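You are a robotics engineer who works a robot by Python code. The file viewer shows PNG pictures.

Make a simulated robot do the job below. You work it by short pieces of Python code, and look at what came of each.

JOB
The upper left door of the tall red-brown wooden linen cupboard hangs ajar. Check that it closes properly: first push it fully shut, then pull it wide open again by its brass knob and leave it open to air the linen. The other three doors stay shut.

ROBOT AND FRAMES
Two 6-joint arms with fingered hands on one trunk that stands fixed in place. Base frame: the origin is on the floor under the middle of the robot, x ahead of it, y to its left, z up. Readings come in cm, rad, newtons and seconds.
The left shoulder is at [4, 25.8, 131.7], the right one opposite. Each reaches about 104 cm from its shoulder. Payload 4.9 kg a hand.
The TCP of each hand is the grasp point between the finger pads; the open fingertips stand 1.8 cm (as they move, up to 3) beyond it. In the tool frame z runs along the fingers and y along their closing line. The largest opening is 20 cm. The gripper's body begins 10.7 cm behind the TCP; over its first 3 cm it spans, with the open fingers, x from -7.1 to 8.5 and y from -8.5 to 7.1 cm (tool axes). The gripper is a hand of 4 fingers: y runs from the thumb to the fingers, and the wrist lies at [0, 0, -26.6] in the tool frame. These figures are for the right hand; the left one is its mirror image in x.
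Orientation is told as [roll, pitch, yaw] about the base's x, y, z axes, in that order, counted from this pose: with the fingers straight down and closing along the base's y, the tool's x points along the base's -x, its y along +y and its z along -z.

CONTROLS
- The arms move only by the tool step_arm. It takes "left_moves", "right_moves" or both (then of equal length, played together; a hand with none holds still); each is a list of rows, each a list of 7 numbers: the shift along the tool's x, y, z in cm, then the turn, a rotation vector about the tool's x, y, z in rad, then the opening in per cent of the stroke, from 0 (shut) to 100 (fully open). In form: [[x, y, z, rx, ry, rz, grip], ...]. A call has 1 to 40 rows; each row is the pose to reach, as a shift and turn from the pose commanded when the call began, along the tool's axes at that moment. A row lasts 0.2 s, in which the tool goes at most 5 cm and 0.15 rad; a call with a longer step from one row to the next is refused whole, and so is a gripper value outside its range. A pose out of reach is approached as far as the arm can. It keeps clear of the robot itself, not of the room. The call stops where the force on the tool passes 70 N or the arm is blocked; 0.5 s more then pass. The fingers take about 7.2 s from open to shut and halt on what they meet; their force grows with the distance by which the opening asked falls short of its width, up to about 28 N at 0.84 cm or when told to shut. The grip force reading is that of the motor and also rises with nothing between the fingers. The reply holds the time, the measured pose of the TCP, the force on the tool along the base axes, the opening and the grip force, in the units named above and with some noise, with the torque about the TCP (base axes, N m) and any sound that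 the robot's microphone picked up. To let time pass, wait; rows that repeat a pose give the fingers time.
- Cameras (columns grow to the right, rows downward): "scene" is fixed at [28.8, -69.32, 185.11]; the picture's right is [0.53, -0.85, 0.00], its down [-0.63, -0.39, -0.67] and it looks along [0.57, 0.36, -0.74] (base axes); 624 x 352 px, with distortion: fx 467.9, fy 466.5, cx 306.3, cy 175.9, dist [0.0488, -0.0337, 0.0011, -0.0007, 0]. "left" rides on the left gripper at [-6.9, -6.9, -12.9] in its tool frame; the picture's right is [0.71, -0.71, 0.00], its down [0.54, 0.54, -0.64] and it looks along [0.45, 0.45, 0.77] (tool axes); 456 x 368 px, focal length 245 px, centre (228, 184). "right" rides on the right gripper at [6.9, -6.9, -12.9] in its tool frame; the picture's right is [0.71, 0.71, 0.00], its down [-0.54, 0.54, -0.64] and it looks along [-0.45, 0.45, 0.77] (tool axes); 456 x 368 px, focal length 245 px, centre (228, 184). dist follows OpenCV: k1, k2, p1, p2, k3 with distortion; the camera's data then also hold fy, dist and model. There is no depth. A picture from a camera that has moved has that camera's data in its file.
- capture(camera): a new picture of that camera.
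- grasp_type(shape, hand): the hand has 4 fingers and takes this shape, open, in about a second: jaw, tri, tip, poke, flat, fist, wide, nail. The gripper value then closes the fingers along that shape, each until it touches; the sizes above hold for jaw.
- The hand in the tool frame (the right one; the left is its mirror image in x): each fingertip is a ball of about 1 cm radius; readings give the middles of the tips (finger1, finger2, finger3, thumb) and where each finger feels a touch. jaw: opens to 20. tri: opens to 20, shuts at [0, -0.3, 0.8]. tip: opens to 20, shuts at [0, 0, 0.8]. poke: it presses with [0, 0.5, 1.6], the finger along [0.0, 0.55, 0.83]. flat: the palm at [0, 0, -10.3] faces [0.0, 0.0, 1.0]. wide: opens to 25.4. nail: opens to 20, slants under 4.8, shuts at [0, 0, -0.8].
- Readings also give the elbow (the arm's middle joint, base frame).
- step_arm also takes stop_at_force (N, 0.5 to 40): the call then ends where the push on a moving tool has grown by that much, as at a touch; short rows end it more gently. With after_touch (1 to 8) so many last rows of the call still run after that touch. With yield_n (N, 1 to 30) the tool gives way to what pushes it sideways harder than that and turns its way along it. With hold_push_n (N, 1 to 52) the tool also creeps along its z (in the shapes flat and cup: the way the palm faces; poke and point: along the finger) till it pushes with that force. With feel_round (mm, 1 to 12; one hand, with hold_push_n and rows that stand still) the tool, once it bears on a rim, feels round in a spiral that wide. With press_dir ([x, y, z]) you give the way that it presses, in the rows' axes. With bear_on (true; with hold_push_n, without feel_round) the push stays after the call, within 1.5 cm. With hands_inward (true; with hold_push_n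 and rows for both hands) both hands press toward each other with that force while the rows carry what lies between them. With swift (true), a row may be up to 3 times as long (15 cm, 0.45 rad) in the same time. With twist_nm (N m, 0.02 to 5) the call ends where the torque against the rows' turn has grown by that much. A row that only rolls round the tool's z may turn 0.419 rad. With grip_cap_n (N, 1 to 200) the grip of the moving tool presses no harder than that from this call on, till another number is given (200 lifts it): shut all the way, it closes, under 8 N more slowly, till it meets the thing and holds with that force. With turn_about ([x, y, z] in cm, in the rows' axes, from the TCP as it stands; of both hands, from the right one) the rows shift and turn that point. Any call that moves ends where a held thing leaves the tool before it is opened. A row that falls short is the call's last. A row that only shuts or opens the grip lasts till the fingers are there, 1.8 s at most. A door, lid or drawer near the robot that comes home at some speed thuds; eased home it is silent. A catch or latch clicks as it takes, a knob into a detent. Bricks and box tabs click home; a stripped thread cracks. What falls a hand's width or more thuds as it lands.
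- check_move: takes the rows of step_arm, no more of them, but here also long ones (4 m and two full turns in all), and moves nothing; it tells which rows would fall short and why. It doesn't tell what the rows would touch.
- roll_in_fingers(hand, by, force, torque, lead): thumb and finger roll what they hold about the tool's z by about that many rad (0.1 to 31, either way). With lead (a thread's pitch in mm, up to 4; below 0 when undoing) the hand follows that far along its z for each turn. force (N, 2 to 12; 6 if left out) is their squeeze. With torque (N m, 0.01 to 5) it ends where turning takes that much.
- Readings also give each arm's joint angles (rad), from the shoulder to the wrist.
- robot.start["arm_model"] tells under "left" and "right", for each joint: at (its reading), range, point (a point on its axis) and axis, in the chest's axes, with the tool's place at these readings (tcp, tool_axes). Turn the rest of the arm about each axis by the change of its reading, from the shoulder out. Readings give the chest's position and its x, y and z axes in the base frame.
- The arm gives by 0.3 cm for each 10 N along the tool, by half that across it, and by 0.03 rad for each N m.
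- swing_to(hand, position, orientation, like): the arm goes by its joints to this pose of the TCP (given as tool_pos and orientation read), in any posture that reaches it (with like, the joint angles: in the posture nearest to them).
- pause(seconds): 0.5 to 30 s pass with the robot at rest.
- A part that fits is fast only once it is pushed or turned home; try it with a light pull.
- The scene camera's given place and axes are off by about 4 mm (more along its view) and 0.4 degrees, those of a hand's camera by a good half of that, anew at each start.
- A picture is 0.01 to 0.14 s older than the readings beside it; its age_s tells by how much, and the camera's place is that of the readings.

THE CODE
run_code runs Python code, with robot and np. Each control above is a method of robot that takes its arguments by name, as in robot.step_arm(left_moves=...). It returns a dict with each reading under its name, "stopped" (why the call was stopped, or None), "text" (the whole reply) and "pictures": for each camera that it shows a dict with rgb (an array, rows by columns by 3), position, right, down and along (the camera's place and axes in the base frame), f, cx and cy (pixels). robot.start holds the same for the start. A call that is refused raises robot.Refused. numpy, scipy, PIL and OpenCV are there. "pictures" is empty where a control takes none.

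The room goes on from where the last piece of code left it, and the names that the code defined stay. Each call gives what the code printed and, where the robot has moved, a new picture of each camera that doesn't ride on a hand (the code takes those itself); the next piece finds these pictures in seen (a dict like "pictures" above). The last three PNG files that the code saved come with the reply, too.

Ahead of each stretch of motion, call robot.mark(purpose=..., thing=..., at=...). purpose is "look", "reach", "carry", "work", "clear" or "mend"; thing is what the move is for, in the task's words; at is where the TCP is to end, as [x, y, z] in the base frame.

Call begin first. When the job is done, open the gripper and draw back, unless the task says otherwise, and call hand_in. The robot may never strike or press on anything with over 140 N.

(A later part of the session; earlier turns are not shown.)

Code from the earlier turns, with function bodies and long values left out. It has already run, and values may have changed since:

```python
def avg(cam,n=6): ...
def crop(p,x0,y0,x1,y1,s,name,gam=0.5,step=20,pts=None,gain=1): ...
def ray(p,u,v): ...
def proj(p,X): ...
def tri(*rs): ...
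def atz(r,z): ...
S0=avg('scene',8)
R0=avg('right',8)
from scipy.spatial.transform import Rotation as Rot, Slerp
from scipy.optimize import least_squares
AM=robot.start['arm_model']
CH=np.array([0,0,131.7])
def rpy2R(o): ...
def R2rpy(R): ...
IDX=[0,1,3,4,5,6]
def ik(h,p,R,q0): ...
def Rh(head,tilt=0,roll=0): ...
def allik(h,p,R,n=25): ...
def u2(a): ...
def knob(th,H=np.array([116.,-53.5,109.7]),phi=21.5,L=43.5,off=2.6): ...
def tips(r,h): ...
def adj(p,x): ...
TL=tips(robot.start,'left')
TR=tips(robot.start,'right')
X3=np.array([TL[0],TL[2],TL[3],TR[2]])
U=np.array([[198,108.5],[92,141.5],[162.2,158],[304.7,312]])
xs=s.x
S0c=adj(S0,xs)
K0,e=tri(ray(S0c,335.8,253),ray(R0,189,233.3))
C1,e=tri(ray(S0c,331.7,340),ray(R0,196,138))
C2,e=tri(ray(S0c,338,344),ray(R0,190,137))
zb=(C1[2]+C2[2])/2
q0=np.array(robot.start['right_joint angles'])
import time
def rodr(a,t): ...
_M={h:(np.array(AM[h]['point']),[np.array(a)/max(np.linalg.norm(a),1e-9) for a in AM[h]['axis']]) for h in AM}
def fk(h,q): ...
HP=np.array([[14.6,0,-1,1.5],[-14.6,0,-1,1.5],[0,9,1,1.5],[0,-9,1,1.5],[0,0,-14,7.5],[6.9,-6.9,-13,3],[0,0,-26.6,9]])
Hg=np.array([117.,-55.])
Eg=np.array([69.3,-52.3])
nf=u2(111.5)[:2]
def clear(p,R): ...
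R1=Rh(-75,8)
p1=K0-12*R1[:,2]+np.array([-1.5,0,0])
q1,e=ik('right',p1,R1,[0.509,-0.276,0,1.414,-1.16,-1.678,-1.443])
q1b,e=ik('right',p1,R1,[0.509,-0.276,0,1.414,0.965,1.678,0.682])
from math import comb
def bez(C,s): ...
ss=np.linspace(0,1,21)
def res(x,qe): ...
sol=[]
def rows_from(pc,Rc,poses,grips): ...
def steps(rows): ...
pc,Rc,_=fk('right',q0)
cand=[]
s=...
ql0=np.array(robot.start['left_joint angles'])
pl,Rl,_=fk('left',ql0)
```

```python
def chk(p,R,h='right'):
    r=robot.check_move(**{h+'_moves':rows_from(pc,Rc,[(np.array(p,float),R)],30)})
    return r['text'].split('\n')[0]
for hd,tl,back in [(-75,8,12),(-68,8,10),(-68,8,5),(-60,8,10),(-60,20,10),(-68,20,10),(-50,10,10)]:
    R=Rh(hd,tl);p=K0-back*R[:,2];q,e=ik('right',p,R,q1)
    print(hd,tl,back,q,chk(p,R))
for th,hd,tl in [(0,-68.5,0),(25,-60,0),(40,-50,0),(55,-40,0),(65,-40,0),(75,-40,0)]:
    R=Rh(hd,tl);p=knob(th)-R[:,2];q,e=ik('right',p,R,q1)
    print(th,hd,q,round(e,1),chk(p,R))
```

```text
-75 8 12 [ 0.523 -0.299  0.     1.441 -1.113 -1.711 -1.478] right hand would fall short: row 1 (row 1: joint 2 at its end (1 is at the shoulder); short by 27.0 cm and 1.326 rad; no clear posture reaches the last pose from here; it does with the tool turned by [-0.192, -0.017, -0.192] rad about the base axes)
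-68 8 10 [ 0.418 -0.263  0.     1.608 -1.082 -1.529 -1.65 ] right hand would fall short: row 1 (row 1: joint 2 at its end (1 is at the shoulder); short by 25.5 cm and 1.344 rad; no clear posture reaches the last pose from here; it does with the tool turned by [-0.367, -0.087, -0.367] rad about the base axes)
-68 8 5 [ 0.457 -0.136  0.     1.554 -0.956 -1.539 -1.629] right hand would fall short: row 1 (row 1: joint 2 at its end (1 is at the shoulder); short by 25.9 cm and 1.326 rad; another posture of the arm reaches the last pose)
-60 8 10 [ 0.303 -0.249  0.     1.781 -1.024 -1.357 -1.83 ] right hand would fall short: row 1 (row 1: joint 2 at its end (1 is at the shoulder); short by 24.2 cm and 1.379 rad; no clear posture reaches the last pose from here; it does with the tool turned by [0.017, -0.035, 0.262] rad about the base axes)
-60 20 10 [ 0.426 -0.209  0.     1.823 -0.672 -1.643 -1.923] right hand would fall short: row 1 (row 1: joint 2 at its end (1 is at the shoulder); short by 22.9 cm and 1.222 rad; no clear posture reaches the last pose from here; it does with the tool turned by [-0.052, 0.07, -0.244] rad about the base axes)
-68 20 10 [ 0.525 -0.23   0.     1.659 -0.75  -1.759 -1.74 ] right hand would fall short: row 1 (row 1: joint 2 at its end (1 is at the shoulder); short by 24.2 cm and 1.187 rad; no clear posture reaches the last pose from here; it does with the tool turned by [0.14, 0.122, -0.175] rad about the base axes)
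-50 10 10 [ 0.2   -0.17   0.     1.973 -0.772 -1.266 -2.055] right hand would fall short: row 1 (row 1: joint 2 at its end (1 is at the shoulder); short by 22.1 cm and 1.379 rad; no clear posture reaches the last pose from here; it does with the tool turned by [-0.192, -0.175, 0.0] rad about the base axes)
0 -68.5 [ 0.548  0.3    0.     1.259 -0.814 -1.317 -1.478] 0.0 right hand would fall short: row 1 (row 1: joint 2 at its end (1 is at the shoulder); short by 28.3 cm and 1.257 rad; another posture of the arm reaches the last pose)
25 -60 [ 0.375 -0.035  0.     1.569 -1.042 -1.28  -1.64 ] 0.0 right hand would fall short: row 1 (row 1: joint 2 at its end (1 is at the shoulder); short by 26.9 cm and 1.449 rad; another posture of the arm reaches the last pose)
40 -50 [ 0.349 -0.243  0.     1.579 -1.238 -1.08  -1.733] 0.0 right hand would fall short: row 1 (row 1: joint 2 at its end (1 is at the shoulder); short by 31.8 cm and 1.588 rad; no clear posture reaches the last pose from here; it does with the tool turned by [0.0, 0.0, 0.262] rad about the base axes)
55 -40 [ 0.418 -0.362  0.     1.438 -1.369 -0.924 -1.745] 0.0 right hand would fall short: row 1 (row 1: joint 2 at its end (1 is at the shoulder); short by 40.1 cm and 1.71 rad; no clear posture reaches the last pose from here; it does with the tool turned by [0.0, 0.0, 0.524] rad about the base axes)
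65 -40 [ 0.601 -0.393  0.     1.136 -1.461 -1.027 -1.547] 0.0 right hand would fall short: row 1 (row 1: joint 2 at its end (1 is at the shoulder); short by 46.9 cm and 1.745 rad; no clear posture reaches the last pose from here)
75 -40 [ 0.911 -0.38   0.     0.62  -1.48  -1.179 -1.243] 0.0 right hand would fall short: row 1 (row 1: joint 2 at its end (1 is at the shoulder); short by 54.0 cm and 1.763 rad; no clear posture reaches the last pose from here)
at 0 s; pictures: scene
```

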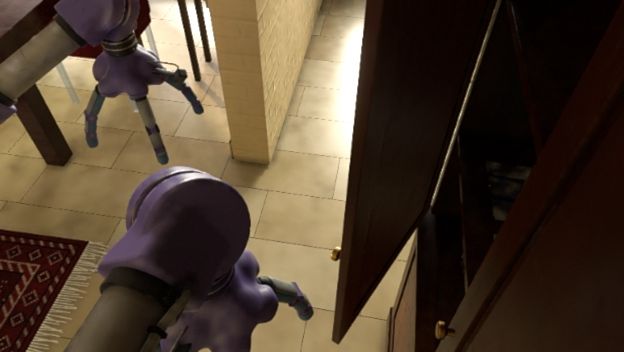

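```python
qlT=ql0.copy();qlT[1]=0.5
lrow=rows_from(pl,Rl,[fk('left',qlT)[:2]],100)
def chk2(p,R):
    r=robot.check_move(right_moves=rows_from(pc,Rc,[(pc,Rc),(np.array(p,float),R)],30),left_moves=lrow*2)
    return r
t0=time.time()
print(chk2(*fk('right',[0.9,-0.3,0,0.62,-1.48,-1.179,-1.243])[:2])['text'],time.time()-t0)
for a,el in [(0.0,1.9),(0.2,1.7),(0.4,1.5),(0.6,1.15),(0.8,0.8),(1.0,0.5),(1.2,0.35),(1.4,0.35)]:
    lo,hi=-0.42,0.1
    for _ in range(5):
        m=(lo+hi)/2
        t=chk2(*fk('right',[a,m,0,el,-1.4,-1.0,-1.4])[:2])['text']
        if 'another posture' in t: hi=m
        else: lo=m
    print(a,round(lo,3),round(hi,3))
```

```text
left hand would fall short: row 1, 2 (row 1: joint 5 at its end (1 is at the shoulder); short by 62.2 cm and 0.838 rad; another posture of the arm reaches the last pose)
right hand would fall short: row 2 (row 2: joint 2 at its end (1 is at the shoulder); short by 51.1 cm and 1.763 rad; another posture of the arm reaches the last pose)
left fingertips at the last pose, as now bent (base frame): [[80.0, 66.4, 118.9], [65.8, 72.8, 119.4], [59.5, 58.6, 119.0], [73.6, 52.2, 118.5]]
right fingertips at the last pose, as now bent (base frame): [[84.6, -31.4, 108.9], [92.0, -24.0, 97.5], [99.7, -15.6, 107.9], [92.3, -22.9, 119.4]] 0.9969515800476074
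0.0 -0.42 -0.404
0.2 -0.42 -0.404
0.4 -0.42 -0.404
0.6 -0.42 -0.404
0.8 -0.42 -0.404
1.0 -0.42 -0.404
1.2 -0.42 -0.404
1.4 -0.42 -0.404
at 0 s; pictures: scene
```

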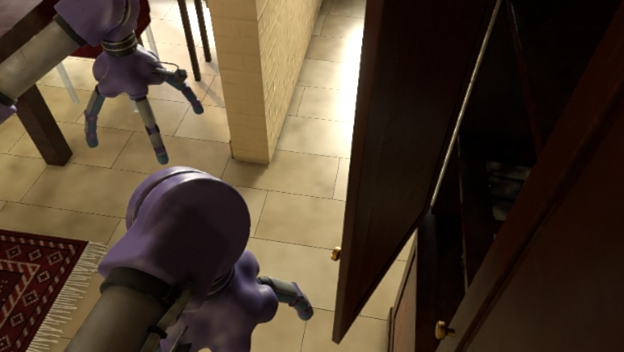

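```python
def okq(q):
    p,R,_=fk('right',q);t=chk(p,R);return 'another posture' in t or 'would fall short' not in t
t0=time.time()
for a,el in [(0.0,0.4),(0.2,0.4),(0.4,0.4),(0.6,0.4),(0.8,0.3),(1.0,0.2)]:
    lo,hi=-0.42,0.1
    for _ in range(5):
        m=(lo+hi)/2
        if okq([a,m,0,el,-1.0,-1.3,-1.4]): hi=m
        else: lo=m
    print(a,round(lo,3),round(hi,3),fk('right',[a,hi,0,el,-1.0,-1.3,-1.4])[2][3],fk('right',[a,hi,0,el,-1.0,-1.3,-1.4])[2][5],time.time()-t0)
```

```text
0.0 -0.176 -0.16 [  7.274 -19.866  94.858] [ 19.757 -13.819  57.418] 1.2985482215881348
0.2 -0.16 -0.144 [ 14.547 -20.466  96.153] [ 34.237 -15.028  61.847] 2.581427574157715
0.4 -0.192 -0.176 [ 21.323 -19.269  99.135] [ 47.36  -12.614  69.606] 3.7210617065429688
0.6 -0.257 -0.241 [ 27.164 -16.896 103.64 ] [58.26  -7.83  80.294] 4.839087009429932
0.8 -0.355 -0.339 [ 31.531 -13.411 109.526] [63.92  -0.452 90.105] 5.981689691543579
1.0 -0.371 -0.355 [ 35.214 -12.84  115.549] [69.035  0.946 99.417] 7.025300741195679
at 0 s; pictures: scene
```

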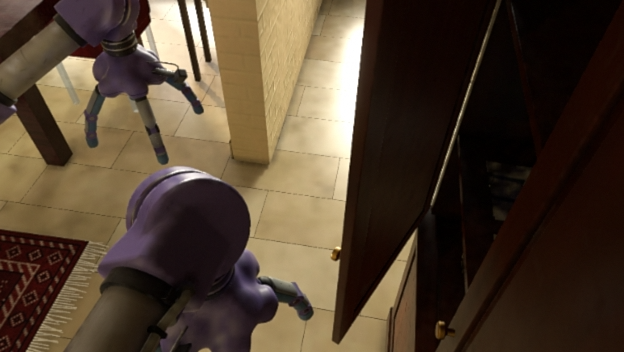

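```python
def q2min(a): return np.interp(a,[0,0.2,0.4,0.6,0.8,1.0],[-0.16,-0.15,-0.18,-0.245,-0.34,-0.36])
def ikw(w,x0=[0.5,-0.1,1.3]):
    s=least_squares(lambda x:fk('right',[x[0],x[1],0,x[2],0,0,0])[2][5]-w,x0,method='lm');return s.x,np.linalg.norm(s.fun)
def knob(th,H=np.array([117.5,-54.,109.6]),phi=21.7,L=45.3,off=2.3):
    return H+L*u2(180+phi-th)+off*u2(90+phi-th)
print(knob(25),knob(0))
for th in [25,30,40,45,50,55,60,65,70,75,80]:
    print('theta',th,knob(th))
    for tl in [0,10,20,30,45]:
        s='  tilt %2d:'%tl
        for rel in [-75,-60,-45,-30,-15,0,10,20]:
            R=Rh(21.7-th+rel,tl);w=knob(th)-27.6*R[:,2];x,e=ikw(w)
            s+=' %4d:'%rel+('  far' if e>.05 else '%5.2f'%(x[1]-q2min(x[0])))
        print(s)
```

```text
[ 72.408 -49.096 109.6  ] [ 74.56  -68.613 109.6  ]
theta 25 [ 72.408 -49.096 109.6  ]
  tilt  0:  -75: 0.17  -60: 0.15  -45: 0.24  -30: 0.44  -15: 0.73    0: 1.01   10: 2.33   20: 2.29
  tilt 10:  -75: 0.19  -60: 0.17  -45: 0.26  -30: 0.47  -15: 0.79    0: 2.36   10: 1.23   20: 1.27
  tilt 20:  -75: 0.24  -60: 0.22  -45: 0.30  -30: 0.51  -15: 0.81    0: 1.12   10: 1.26   20: 1.29
  tilt 30:  -75: 0.31  -60: 0.29  -45: 0.38  -30: 0.56  -15: 0.81    0: 1.06   10: 1.18   20: 1.21
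  tilt 45:  -75: 0.43  -60: 0.44  -45: 0.51  -30: 0.63  -15: 0.80    0: 0.95   10: 2.47   20: 2.44
theta 30 [ 73.007 -45.185 109.6  ]
  tilt  0:  -75: 0.16  -60: 0.07  -45: 0.09  -30: 0.23  -15: 0.48    0: 0.77   10: 0.94   20: 1.05
  tilt 10:  -75: 0.17  -60: 0.09  -45: 0.11  -30: 0.25  -15: 0.51    0: 0.83   10: 1.02   20: 2.33
  tilt 20:  -75: 0.21  -60: 0.13  -45: 0.15  -30: 0.29  -15: 0.54    0: 0.85   10: 2.43   20: 1.15
  tilt 30:  -75: 0.26  -60: 0.20  -45: 0.23  -30: 0.35  -15: 0.57    0: 0.83   10: 2.48   20: 1.08
  tilt 45:  -75: 0.35  -60: 0.35  -45: 0.38  -30: 0.47  -15: 0.61    0: 0.78   10: 0.88   20: 0.95
theta 40 [ 75.213 -37.592 109.6  ]
  tilt  0:  -75:  far  -60: 0.05  -45:-0.06  -30:-0.06  -15: 0.04    0: 0.27   10: 0.45   20: 0.62
  tilt 10:  -75: 0.15  -60: 0.06  -45:-0.05  -30:-0.06  -15: 0.05    0: 0.28   10: 0.47   20: 0.66
  tilt 20:  -75: 0.16  -60: 0.09  -45:-0.01  -30:-0.02  -15: 0.09    0: 0.31   10: 0.49   20: 0.67
  tilt 30:  -75: 0.18  -60: 0.13  -45: 0.06  -30: 0.06  -15: 0.15    0: 0.34   10: 0.50   20: 0.66
  tilt 45:  -75: 0.24  -60: 0.22  -45: 0.21  -30: 0.22  -15: 0.29    0: 0.42   10: 0.52   20: 0.63
theta 45 [ 76.804 -33.969 109.6  ]
  tilt  0:  -75:  far  -60: 0.08  -45:-0.05  -30:-0.13  -15:-0.09    0: 0.06   10: 0.22   20: 0.39
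  tilt 10:  -75:  far  -60: 0.08  -45:-0.05  -30:-0.12  -15:-0.09    0: 0.07   10: 0.22   20: 0.40
  tilt 20:  -75:  far  -60: 0.09  -45:-0.01  -30:-0.08  -15:-0.05    0: 0.10   10: 0.25   20: 0.42
  tilt 30:  -75:  far  -60: 0.11  -45: 0.05  -30:-0.01  -15: 0.02    0: 0.15   10: 0.28   20: 0.43
  tilt 45:  -75: 0.21  -60: 0.18  -45: 0.16  -30: 0.15  -15: 0.18    0: 0.27   10: 0.36   20: 0.46
theta 50 [ 78.705 -30.499 109.6  ]
  tilt  0:  -75:  far  -60:  far  -45: 0.01  -30:-0.13  -15:-0.16    0:-0.08   10: 0.03   20: 0.17
  tilt 10:  -75:  far  -60:  far  -45: 0.01  -30:-0.13  -15:-0.16    0:-0.08   10: 0.03   20: 0.18
  tilt 20:  -75:  far  -60:  far  -45: 0.02  -30:-0.09  -15:-0.12    0:-0.06   10: 0.06   20: 0.20
  tilt 30:  -75:  far  -60: 0.10  -45: 0.05  -30:-0.02  -15:-0.05    0: 0.02   10: 0.11   20: 0.24
  tilt 45:  -75:  far  -60: 0.15  -45: 0.13  -30: 0.11  -15: 0.11    0: 0.16   10: 0.23   20: 0.31
theta 55 [ 80.901 -27.207 109.6  ]
  tilt  0:  -75:  far  -60:  far  -45:  far  -30:-0.06  -15:-0.17    0:-0.16   10:-0.10   20: 0.01
  tilt 10:  -75:  far  -60:  far  -45:  far  -30:-0.06  -15:-0.17    0:-0.17   10:-0.10   20: 0.01
  tilt 20:  -75:  far  -60:  far  -45: 0.03  -30:-0.03  -15:-0.14    0:-0.13   10:-0.07   20: 0.04
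  tilt 30:  -75:  far  -60:  far  -45: 0.05  -30: 0.00  -15:-0.06    0:-0.06   10:-0.00   20: 0.09
  tilt 45:  -75:  far  -60:  far  -45: 0.11  -30: 0.09  -15: 0.08    0: 0.10   10: 0.14   20: 0.21
theta 60 [ 83.375 -24.119 109.6  ]
  tilt  0:  -75:  far  -60:  far  -45:  far  -30:  far  -15:-0.12    0:-0.18   10:-0.17   20:-0.10
  tilt 10:  -75:  far  -60:  far  -45:  far  -30:-0.01  -15:-0.11    0:-0.18   10:-0.17   20:-0.10
  tilt 20:  -75:  far  -60:  far  -45:  far  -30:-0.01  -15:-0.08    0:-0.15   10:-0.13   20:-0.07
  tilt 30:  -75:  far  -60:  far  -45:  far  -30: 0.01  -15:-0.03    0:-0.07   10:-0.06   20:-0.00
  tilt 45:  -75:  far  -60:  far  -45:  far  -30: 0.07  -15: 0.06    0: 0.07   10: 0.10   20: 0.14
theta 65 [ 86.109 -21.259 109.6  ]
  tilt  0:  -75:  far  -60:  far  -45:  far  -30:  far  -15:-0.03    0:-0.14   10:-0.17   20:-0.15
  tilt 10:  -75:  far  -60:  far  -45:  far  -30:  far  -15:-0.04    0:-0.13   10:-0.17   20:-0.14
  tilt 20:  -75:  far  -60:  far  -45:  far  -30:  far  -15:-0.03    0:-0.10   10:-0.13   20:-0.11
  tilt 30:  -75:  far  -60:  far  -45:  far  -30:  far  -15:-0.01    0:-0.03   10:-0.05   20:-0.04
  tilt 45:  -75:  far  -60:  far  -45:  far  -30:  far  -15: 0.06    0: 0.06   10: 0.07   20: 0.10
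theta 70 [ 89.082 -18.647 109.6  ]
  tilt  0:  -75:  far  -60:  far  -45:  far  -30:  far  -15:  far    0:-0.04   10:-0.10   20:-0.13
  tilt 10:  -75:  far  -60:  far  -45:  far  -30:  far  -15:  far    0:-0.06   10:-0.10   20:-0.13
  tilt 20:  -75:  far  -60:  far  -45:  far  -30:  far  -15:  far    0:-0.04   10:-0.06   20:-0.09
  tilt 30:  -75:  far  -60:  far  -45:  far  -30:  far  -15:  far    0:-0.01   10:-0.02   20:-0.01
  tilt 45:  -75:  far  -60:  far  -45:  far  -30:  far  -15:  far    0: 0.05   10: 0.06   20: 0.08
theta 75 [ 92.272 -16.305 109.6  ]
  tilt  0:  -75:  far  -60:  far  -45:  far  -30:  far  -15:  far    0:  far   10:-0.02   20:-0.05
  tilt 10:  -75:  far  -60:  far  -45:  far  -30:  far  -15:  far    0:  far   10:-0.04   20:-0.05
  tilt 20:  -75:  far  -60:  far  -45:  far  -30:  far  -15:  far    0:  far   10:-0.03   20:-0.04
  tilt 30:  -75:  far  -60:  far  -45:  far  -30:  far  -15:  far    0:  far   10:-0.00   20: 0.00
  tilt 45:  -75:  far  -60:  far  -45:  far  -30:  far  -15:  far    0:  far   10:  far   20: 0.07
theta 80 [ 95.653 -14.25  109.6  ]
  tilt  0:  -75:  far  -60:  far  -45:  far  -30:  far  -15:  far    0:  far   10:  far   20:  far
  tilt 10:  -75:  far  -60:  far  -45:  far  -30:  far  -15:  far    0:  far   10:  far   20:  far
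  tilt 20:  -75:  far  -60:  far  -45:  far  -30:  far  -15:  far    0:  far   10:  far   20:  far
  tilt 30:  -75:  far  -60:  far  -45:  far  -30:  far  -15:  far    0:  far   10:  far   20:  far
  tilt 45:  -75:  far  -60:  far  -45:  far  -30:  far  -15:  far    0:  far   10:  far   20:  far
at 0 s; pictures: none, as the robot has not moved
```

```python
Z=np.array([0,0,1.]);PHI=21.7
def Rg(th,beta,gam,phi=None):
    phi=PHI if phi is None else phi
    e=u2(180+phi-th);n=u2(90+phi-th);g=np.radians(gam);b=np.radians(beta)
    m=np.cos(g)*e+np.sin(g)*Z;y=-np.sin(g)*e+np.cos(g)*Z
    z=-(np.cos(b)*n+np.sin(b)*m);return np.c_[np.cross(y,z),y,z]
def ik(h,p,R,q0):
    def full(x):
        q=np.zeros(7);q[IDX]=x;return q
    def f(x):
        pp,RR,_=fk(h,full(x));return np.r_[pp-p,30*Rot.from_matrix(RR@R.T).as_rotvec()]
    x=np.array(q0,float)[IDX]
    for _ in range(60):
        r=f(x)
        if np.linalg.norm(r)<1e-4:break
        J=np.array([(f(x+1e-5*d)-r)/1e-5 for d in np.eye(6)]).T
        dx=-np.linalg.solve(J.T@J+0.05*np.eye(6),J.T@r);x=x+dx*min(1,0.15/np.abs(dx).max());x[2]=max(x[2],0.18)
    return full(x),np.linalg.norm(f(x))
def q2min(a): return np.interp(a,[0,0.2,0.4,0.6,0.8,0.92],[-0.16,-0.15,-0.18,-0.245,-0.34,-0.40])
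R1=Rg(25,33,28);p1=K0-7.5*R1[:,2]
q1,e=ik('right',p1,R1,[0.5,-0.2,0,1.5,-1.1,-1.6,1.6]);print(p1,R1,q1,e,q1[1]-q2min(q1[0]),clear(p1,R1))
HP=np.array([[14.6,0,-1,1.5],[-14.6,0,-1,1.5],[0,5,1.5,1.2],[0,-5,1.5,1.2],[0,0,-14,7.5],[6.9,-6.9,-13,3],[0,0,-26.6,9]])
def res(x,qe):
    C=np.linspace(q0,qe,5);C[1:4,IDX]+=x.reshape(3,6);Q=bez(C,ss)
    F=[fk('right',q) for q in Q];Pp=np.array([f[0] for f in F]);RR=np.array([f[1] for f in F])
    cl=np.array([clear(f[0],f[1]) for f in F]);need=np.minimum(8,cl[-1]+(1-ss[:,None])*25)
    rg=np.array(AM['right']['range'])
    lim=np.maximum(0,np.maximum(rg[:,0]+.1-Q,Q-rg[:,1]+.1))[:,IDX]
    return np.r_[np.diff(Pp,axis=0).ravel(),18*np.diff(RR,axis=0).ravel(),12*np.diff(Q,axis=0).ravel(),3*np.maximum(0,need-cl).ravel(),100*lim.ravel(),200*np.maximum(0,q2min(Q[:,0])+0.04-Q[:,1])]
s=least_squares(res,np.zeros(18),args=(q1,),max_nfev=60)
C=np.linspace(q0,q1,5);C[1:4,IDX]+=s.x.reshape(3,6);print('cost',s.cost)
for q in bez(C,np.linspace(0,1,13)):
    p,R,pts=fk('right',q);print(q,p,R[:,2],round(clear(p,R).min(),1))
qlT,e=ik('left',np.array([64,26,114.]),Rl,ql0);print(qlT,e)
```

```text
[ 69.103 -42.731 111.524] [[ 0.771  0.469  0.432]
 [ 0.501 -0.027 -0.865]
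 [-0.394  0.883 -0.256]] [ 0.431 -0.173  0.     1.709 -0.797 -1.574  0.921] 2.0791265657803635e-08 0.016526848121765775 [15.822  9.782  6.199  7.294 14.059 20.74  24.608]
cost 388.8190821765965
[ 0.157  2.152  0.     1.89  -1.573  1.88   1.763] [ 43.177 -49.187 126.861] [ 0.001 -0.001 -1.   ] 11.1
[ 0.162  2.083  0.     1.982 -1.409  1.616  1.839] [ 45.859 -42.797 124.093] [ 0.123  0.161 -0.979] 8.3
[ 0.099  2.003  0.     2.016 -1.289  1.306  1.861] [ 50.42  -38.395 121.167] [ 0.263  0.318 -0.911] 7.8
[-0.003  1.894  0.     2.024 -1.189  0.981  1.822] [ 55.178 -35.011 117.921] [ 0.402  0.469 -0.787] 9.9
[-0.121  1.743  0.     2.033 -1.091  0.665  1.72 ] [ 58.786 -32.467 114.509] [ 0.537  0.584 -0.609] 11.8
[-0.232  1.547  0.     2.056 -0.986  0.371  1.561] [ 60.731 -30.917 111.477] [ 0.674  0.623 -0.396] 11.7
[-0.317  1.306  0.     2.098 -0.871  0.107  1.358] [ 61.31  -30.582 109.513] [ 0.813  0.552 -0.185] 9.8
[-0.361  1.029  0.     2.152 -0.752 -0.131  1.133] [ 61.228 -31.593 109.014] [ 0.929  0.369 -0.014] 7.9
[-0.349  0.73   0.     2.204 -0.642 -0.352  0.914] [ 61.166 -33.894 109.739] [0.99  0.107 0.086] 7.8
[-0.271  0.429  0.     2.227 -0.559 -0.576  0.736] [ 61.671 -37.032 110.713] [ 0.979 -0.178  0.097] 8.6
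[-0.118  0.155  0.     2.185 -0.533 -0.829  0.643] [ 63.385 -39.946 110.685] [ 0.901 -0.433  0.007] 9.2
[ 0.115 -0.06   0.     2.031 -0.598 -1.147  0.686] [ 66.622 -41.509 109.634] [ 0.75  -0.642 -0.162] 7.5
[ 0.431 -0.173  0.     1.709 -0.797 -1.574  0.921] [ 69.103 -42.731 111.524] [ 0.432 -0.865 -0.256] 6.1
[ 1.004 -0.129  0.     1.379  1.325 -2.995  2.499] 15.436360028160294
at 0 s; pictures: none, as the robot has not moved
```

```python
def ease(n,k=4):
    w=np.minimum(1,np.minimum(np.arange(1,n+1),np.arange(n,0,-1))/k);return np.cumsum(w)/w.sum()
s=np.linspace(0,1,400);Q=bez(C,s)
d=np.r_[0,np.cumsum(np.linalg.norm(np.diff(Q,axis=0),axis=1))]
N=34
QR=bez(C,np.interp(ease(N)*d[-1],d,s))
pcm=np.array(robot.start['right_tool_pos']);Rcm=rpy2R(robot.start['right_orientation'])
rrows=rows_from(pc,Rc,[fk('right',q)[:2] for q in QR],np.maximum(27,100-3*np.arange(1,N+1)))
qlT=ql0.copy();qlT[1]=0.15
ul=np.r_[ease(22),np.ones(N-22)]
lrows=rows_from(pl,Rl,[fk('left',ql0+(qlT-ql0)*u)[:2] for u in ul],100)
print(steps(rrows),steps(lrows),fk('left',qlT)[0])
print(robot.check_move(right_moves=rrows,left_moves=lrows)['text'])
# pull feasibility
q=q1.copy()
for th,b in [(0,8),(10,17),(20,26),(30,31),(40,36),(45,41),(50,47),(55,55),(60,64),(65,75),(70,88),(73,96),(75,102),(77,108)]:
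    R=Rg(th,b,28);q,e=ik('right',knob(th)-1.0*R[:,2],R,q);print(th,b,q,round(e,2),round(q[1]-q2min(q[0]),3))
```

```text
(np.float64(3.4936594982028075), np.float64(0.12022591463124546)) (np.float64(2.1549408330824495), np.float64(0.028473684208466854)) [ 78.297  37.576 119.411]
every row is in reach
left fingertips at the last pose, as now bent (base frame): [[89.3, 37.7, 118.5], [78.1, 48.5, 118.8], [67.3, 37.4, 118.7], [78.4, 26.6, 118.3]]
right fingertips at the last pose, as now bent (base frame): [[77.8, -37.9, 107.0], [74.6, -43.7, 120.9], [61.0, -48.9, 115.6], [64.3, -43.1, 101.6]]
0 8 [ 0.474  0.4    0.     1.382 -0.6   -1.228  1.036] 0.0 0.604
10 17 [ 0.447  0.257  0.     1.528 -0.578 -1.416  1.001] 0.0 0.453
20 26 [ 0.472  0.069  0.     1.572 -0.654 -1.539  1.   ] 0.0 0.272
30 31 [ 0.567 -0.128  0.     1.443 -0.822 -1.668  1.133] 0.0 0.106
40 36 [ 0.723 -0.253  0.     1.183 -0.871 -1.852  1.379] 0.0 0.05
45 41 [ 0.803 -0.293  0.     1.057 -0.837 -1.915  1.488] 0.0 0.048
50 47 [ 0.89  -0.322  0.     0.919 -0.786 -1.954  1.596] 0.0 0.063
55 55 [ 0.965 -0.346  0.     0.808 -0.74  -1.936  1.665] 0.0 0.054
60 64 [ 1.038 -0.362  0.     0.7   -0.706 -1.877  1.717] 0.0 0.038
65 75 [ 1.074 -0.373  0.     0.654 -0.699 -1.759  1.713] 0.0 0.027
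70 88 [ 1.063 -0.378  0.     0.682 -0.71  -1.59   1.653] 0.0 0.022
73 96 [ 1.056 -0.376  0.     0.694 -0.717 -1.477  1.616] 0.0 0.024
75 102 [ 1.039 -0.371  0.     0.722 -0.72  -1.387  1.576] 0.0 0.029
77 108 [ 1.025 -0.364  0.     0.739 -0.722 -1.293  1.538] 0.0 0.036
at 0 s; pictures: scene
```

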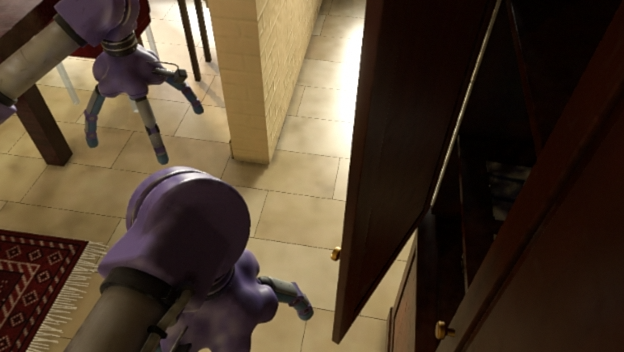

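```python
robot.mark(purpose="reach",thing="upper left door of the linen cupboard",at=[float(v) for v in p1])
r=robot.grasp_type(shape='tip',hand='right');print(r['right_fingertips'],r['right_gripper_width'])
c=robot.check_move(right_moves=rrows,left_moves=lrows)['text'];print(c)
if c.startswith('every row'):
    r=robot.step_arm(right_moves=rrows,left_moves=lrows);print(r['text'])
    R1p=avg('right',6);crop(R1p,0,0,456,368,3,'a.png',gam=0.6)
```

```text
[[14.44, 0.02, -1.15], [-0.01, 10.9, 0.84], [-14.4, -0.01, -1.24], [-0.01, -10.98, 0.81]] 19.98
every row is in reach
left fingertips at the last pose, as now bent (base frame): [[89.3, 37.7, 118.5], [78.1, 48.5, 118.8], [67.3, 37.4, 118.7], [78.4, 26.6, 118.3]]
right fingertips at the last pose, as now bent (base frame): [[79.8, -34.4, 106.1], [74.6, -43.7, 120.9], [57.4, -48.9, 117.5], [64.3, -43.1, 101.6]]
t: 8.0
left_tool_pos: [78.27, 37.65, 119.44]
left_orientation: [0.019, 0.009, 0.013]
left_wrist_force: [-0.3, 0.2, -0.2]
left_wrist_torque: [-0.02, 0.01, -0.03]
left_gripper_width: 19.97
left_gripper_force: 0.0
left_shape: jaw
left_fingertips: [[-11.03, 0.0, 0.76], [-0.03, 11.04, 0.76], [11.07, 0.0, 0.83], [0.03, -11.01, 0.82]]
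left_joint angles: [1.527, 0.15, 0.0, 0.449, 1.061, -2.616, 2.505]
left_elbow: [41.0, 31.28, 133.34]
right_tool_pos: [69.22, -42.6, 111.45]
right_orientation: [1.286, -0.404, -2.563]
right_wrist_force: [0.3, -0.2, 0.0]
right_wrist_torque: [0.03, 0.0, 0.03]
right_gripper_width: 5.34
right_gripper_force: 0.0
right_shape: tip
right_fingertips: [[14.22, -0.03, -0.99], [0.03, 3.57, 0.8], [-14.36, -0.01, -1.04], [-0.03, -3.66, 0.77]]
right_joint angles: [0.433, -0.175, 0.0, 1.707, -0.794, -1.578, 0.922]
right_elbow: [22.13, -19.23, 99.53]
left joints allow a turn about the tool's z of: [5.411, -0.524]
right joints allow a turn about the tool's z of: [2.094, -3.84]
chest position: [-0.04, 0.03, 131.57]
chest axes: [[1.0, 0.0, -0.0001], [0.0, 1.0, -0.0001], [0.0001, 0.0001, 1.0]]
at 8 s; pictures: scene, a.png
```

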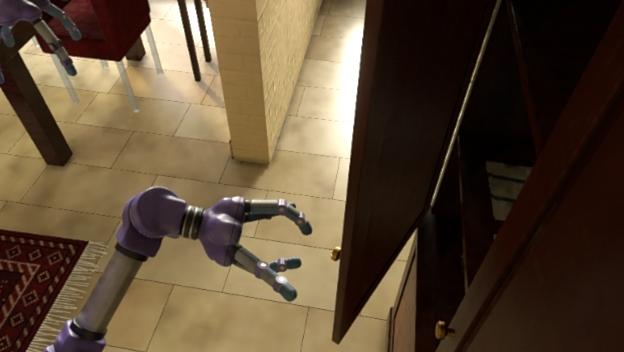

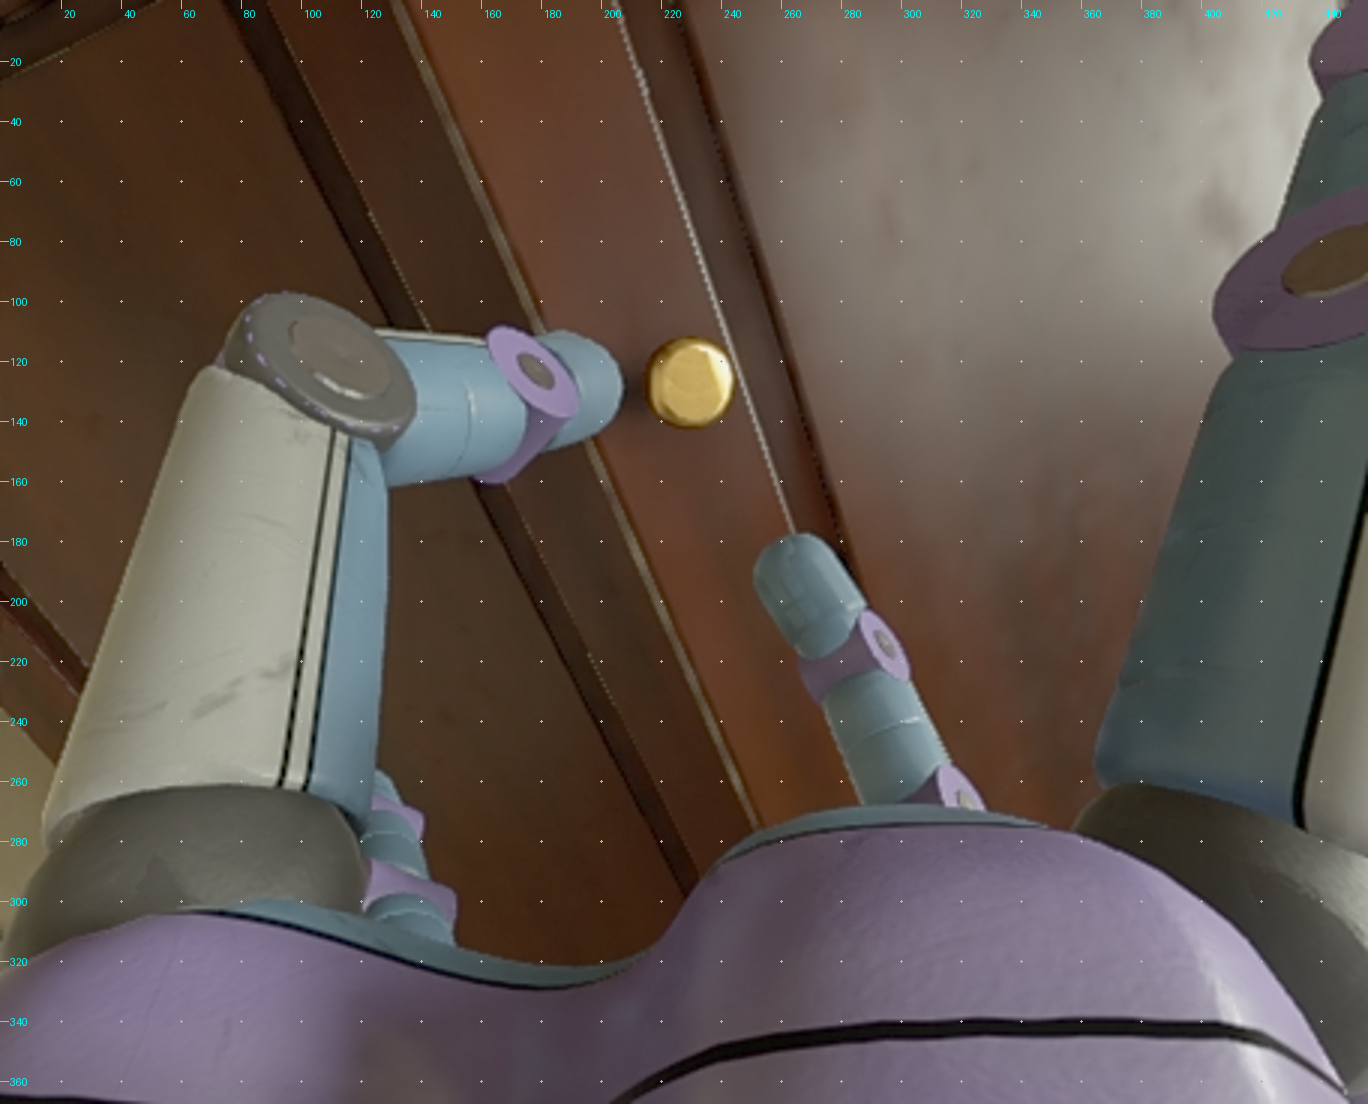

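```python
r1=r
S1=avg('scene',6)
TR1=tips(r1,'right')
crop(adj(S1,xs),220,180,360,310,8,'a.png',gam=0.8,step=10,pts=proj(adj(S1,xs),TR1))
crop(R0,140,200,210,310,10,'b.png',gam=0.45,step=10)
crop(S0,400,170,480,352,6,'c.png',gam=0.45,step=10)
K1,e=tri(ray(S0c,335.8,253),ray(R0,189,233.3),ray(R1p,229.5,127));print(K1,e)
print('knob dia',30.3/245.3*((K1-R1p['position'])@R1p['along']))
print(proj(R1p,TR1))
def aty(r,p0,n):
    o,d=r;return o+d*((p0-o)@n)/(d@n)
n=u2(86.7)
for uv in [(137,0),(253,273),(203,0),(263,176)]: print(aty(ray(R1p,*uv),K1-2.3*n,n))
n=u2(111.7)
for uv in [(78,0),(229,298),(88,0),(232,289)]: print(aty(ray(R1p,*uv),np.array([69.3,-73.1,0]),n))
```

```text
[ 72.14  -49.25  109.928] [np.float64(0.04), np.float64(0.16), np.float64(0.13)]
knob dia 2.738504275593536
[[509.661 -33.834]
 [264.804 191.311]
 [116.617 268.692]
 [189.146 130.087]]
[ 69.318 -51.391  98.464]
[ 69.291 -51.39  128.143]
[ 74.618 -51.697  99.719]
[ 74.718 -51.703 117.064]
[ 65.043 -74.794  88.973]
[ 65.088 -74.776 153.106]
[ 66.326 -74.283  89.486]
[ 66.684 -74.141 150.517]
at 8 s; pictures: a.png, b.png, c.png
```

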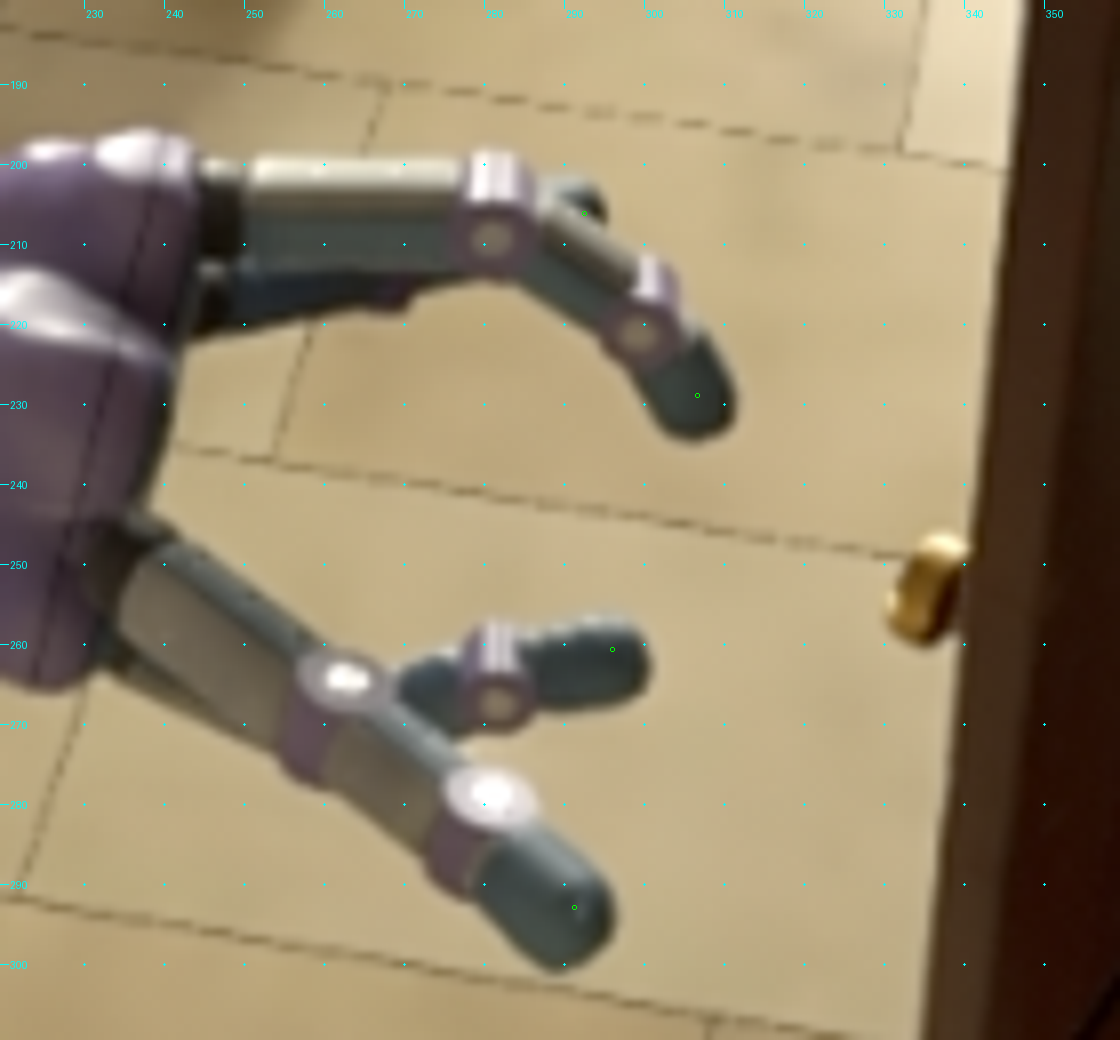

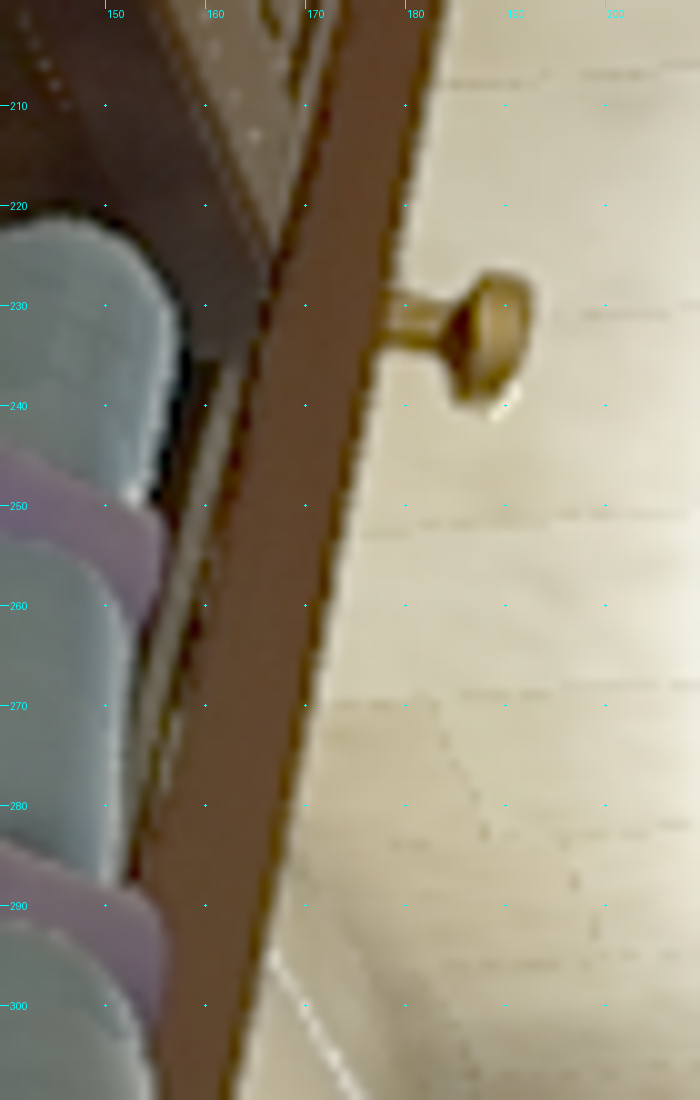

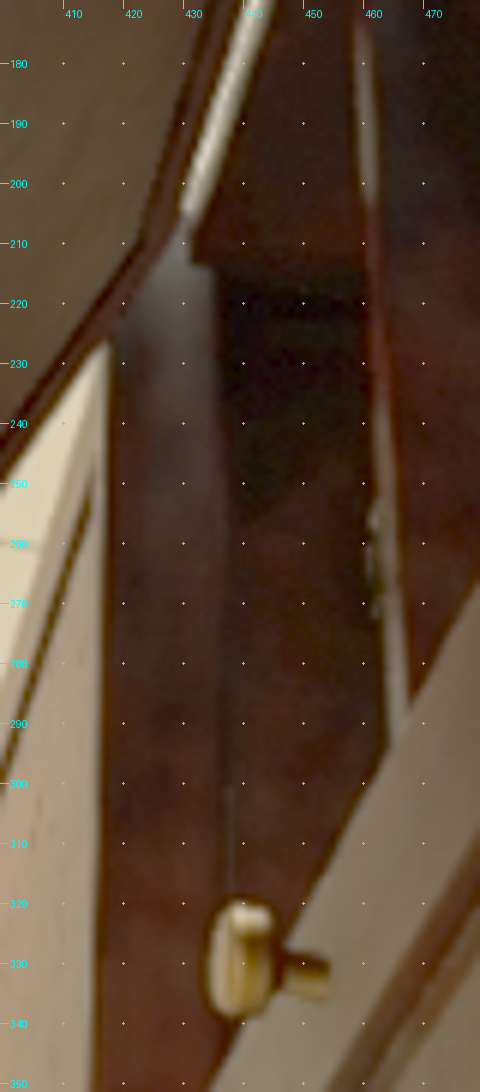

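```python
H=np.array([118.4,-54.2,109.95]);PHI=21.0;OFF=2.35
dv=K1-H;Rk=np.hypot(*dv[:2]);LK=np.sqrt(Rk**2-OFF**2)
TH0=180+PHI-(np.degrees(np.arctan2(dv[1],dv[0]))+np.degrees(np.arcsin(OFF/Rk)));print(LK,TH0)
def dpt(th,de=0,dn=0): return H+(LK+de)*u2(180+PHI-th)+(OFF+dn)*u2(90+PHI-th)
cp=p1+np.array([.05,.08,-.05]);cR=R1.copy()
def pushpose(th,dn=-1.3):
    R=Rg(th,33*max(th,0)/TH0,28);return dpt(th,-0.25,dn)-0.8*R[:,2],R
pa,Ra=pushpose(TH0)
sl=Slerp([0,1],Rot.from_matrix([cR,Ra]))
ua=np.cumsum([.6,1.1,1.4,1.4,1.3,1.1,.8,.6]);ua/=ua[-1]
poses=[(cp+(pa-cp)*u,sl(u).as_matrix()) for u in ua]
ub=np.cumsum([.55,.7,.9,1.1]+[1.3]*8+[1.1,.9,.7,.5]);ub/=ub[-1]
poses+=[pushpose(TH0+(3.5-TH0)*u) for u in ub]
rows=rows_from(cp,cR,poses,23);print(steps(rows))
c=robot.check_move(right_moves=rows)['text'];print(c)
def show(r):
    print('\n'.join(l for l in r['text'].split('\n') if not l.startswith(('left','chest','right joints allow'))))
if c.startswith('every row'):
    robot.mark(purpose="work",thing="upper left door: push it fully shut",at=[float(v) for v in pushpose(0)[0]])
    r=robot.step_arm(right_moves=rows);show(r);cp,cR=poses[-1];print(cp)
    R2p=avg('right',6);crop(R2p,0,0,456,368,3,'a.png',gam=0.6,pts=proj(R2p,dpt(3.5)))
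    S2=adj(avg('scene',6),xs);crop(S2,340,200,500,352,6,'b.png',gam=0.55,step=10,pts=proj(S2,dpt(3.5)))
```

```text
46.46446959570627 24.212093668208894
(np.float64(1.326001649099105), np.float64(0.018725319341157683))
every row is in reach
right fingertips at the last pose, as now bent (base frame): [[84.9, -60.6, 103.3], [75.6, -66.6, 113.1], [61.6, -70.4, 116.7], [72.3, -67.7, 106.8]]
t: 13.3
right_tool_pos: [73.72, -66.57, 109.92]
right_orientation: [1.529, -0.485, -2.741]
right_wrist_force: [0.4, 0.3, 0.6]
right_wrist_torque: [-0.03, -0.02, 0.0]
right_gripper_width: 4.54
right_gripper_force: 0.1
right_shape: tip
right_fingertips: [[14.6, 0.02, -1.27], [-0.01, 3.2, 0.79], [-14.53, -0.03, -1.18], [-0.06, -3.27, 0.8]]
right_joint angles: [0.538, 0.319, 0.0, 1.304, -0.731, -1.337, 1.131]
right_elbow: [24.99, -37.72, 102.84]
[ 73.713 -66.353 109.981]
at 14 s; pictures: scene, a.png, b.png
```

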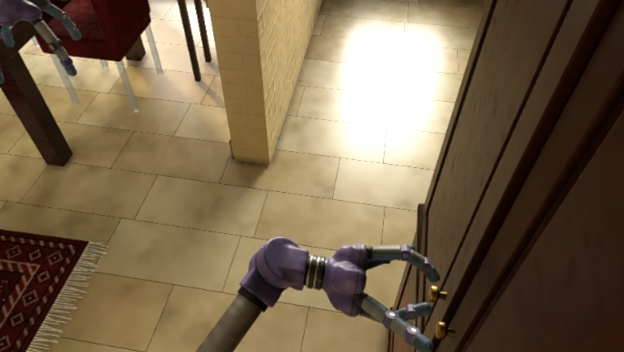

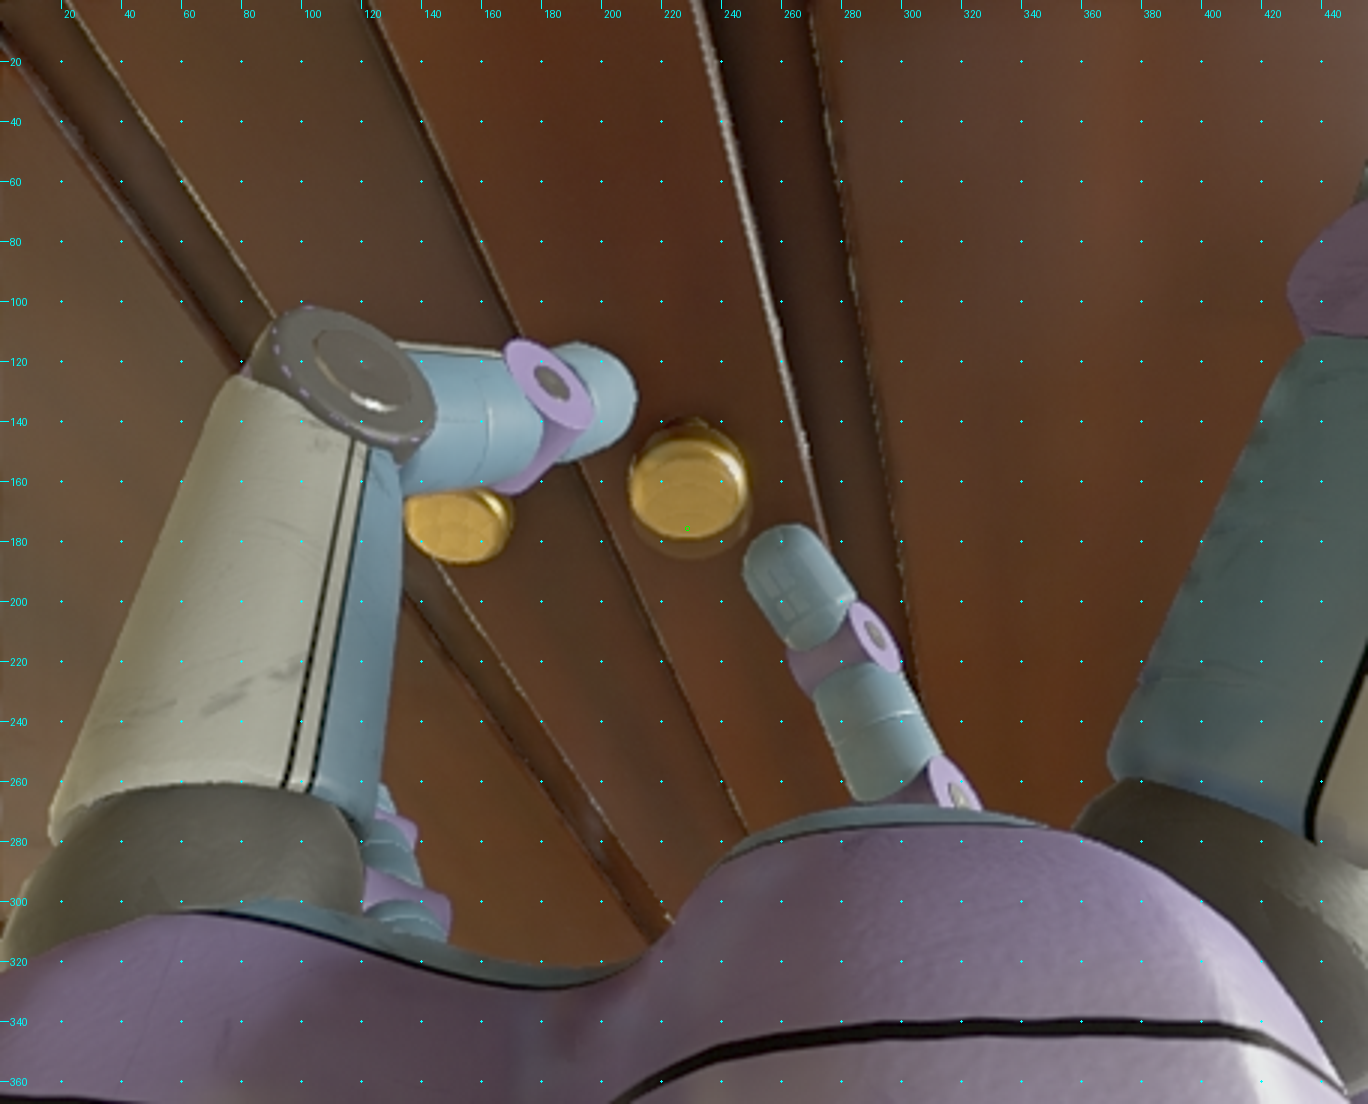

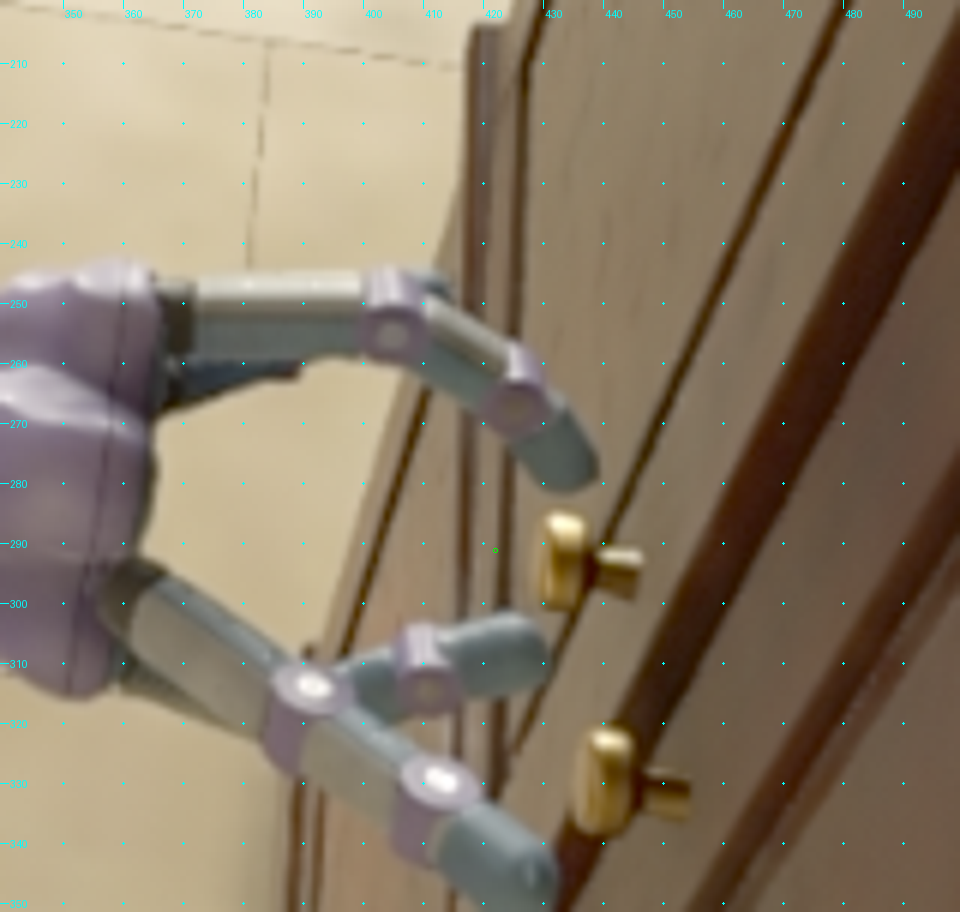

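```python
R2p=avg('right',6);crop(R2p,100,100,300,230,6,'a.png',gam=0.6,step=10)
S2=adj(avg('scene',6),xs);crop(S2,400,260,480,352,10,'b.png',gam=0.55,step=10)
print(robot.capture(camera='right')['text'])
```

```text
taken
at 14 s; pictures: a.png, b.png
```

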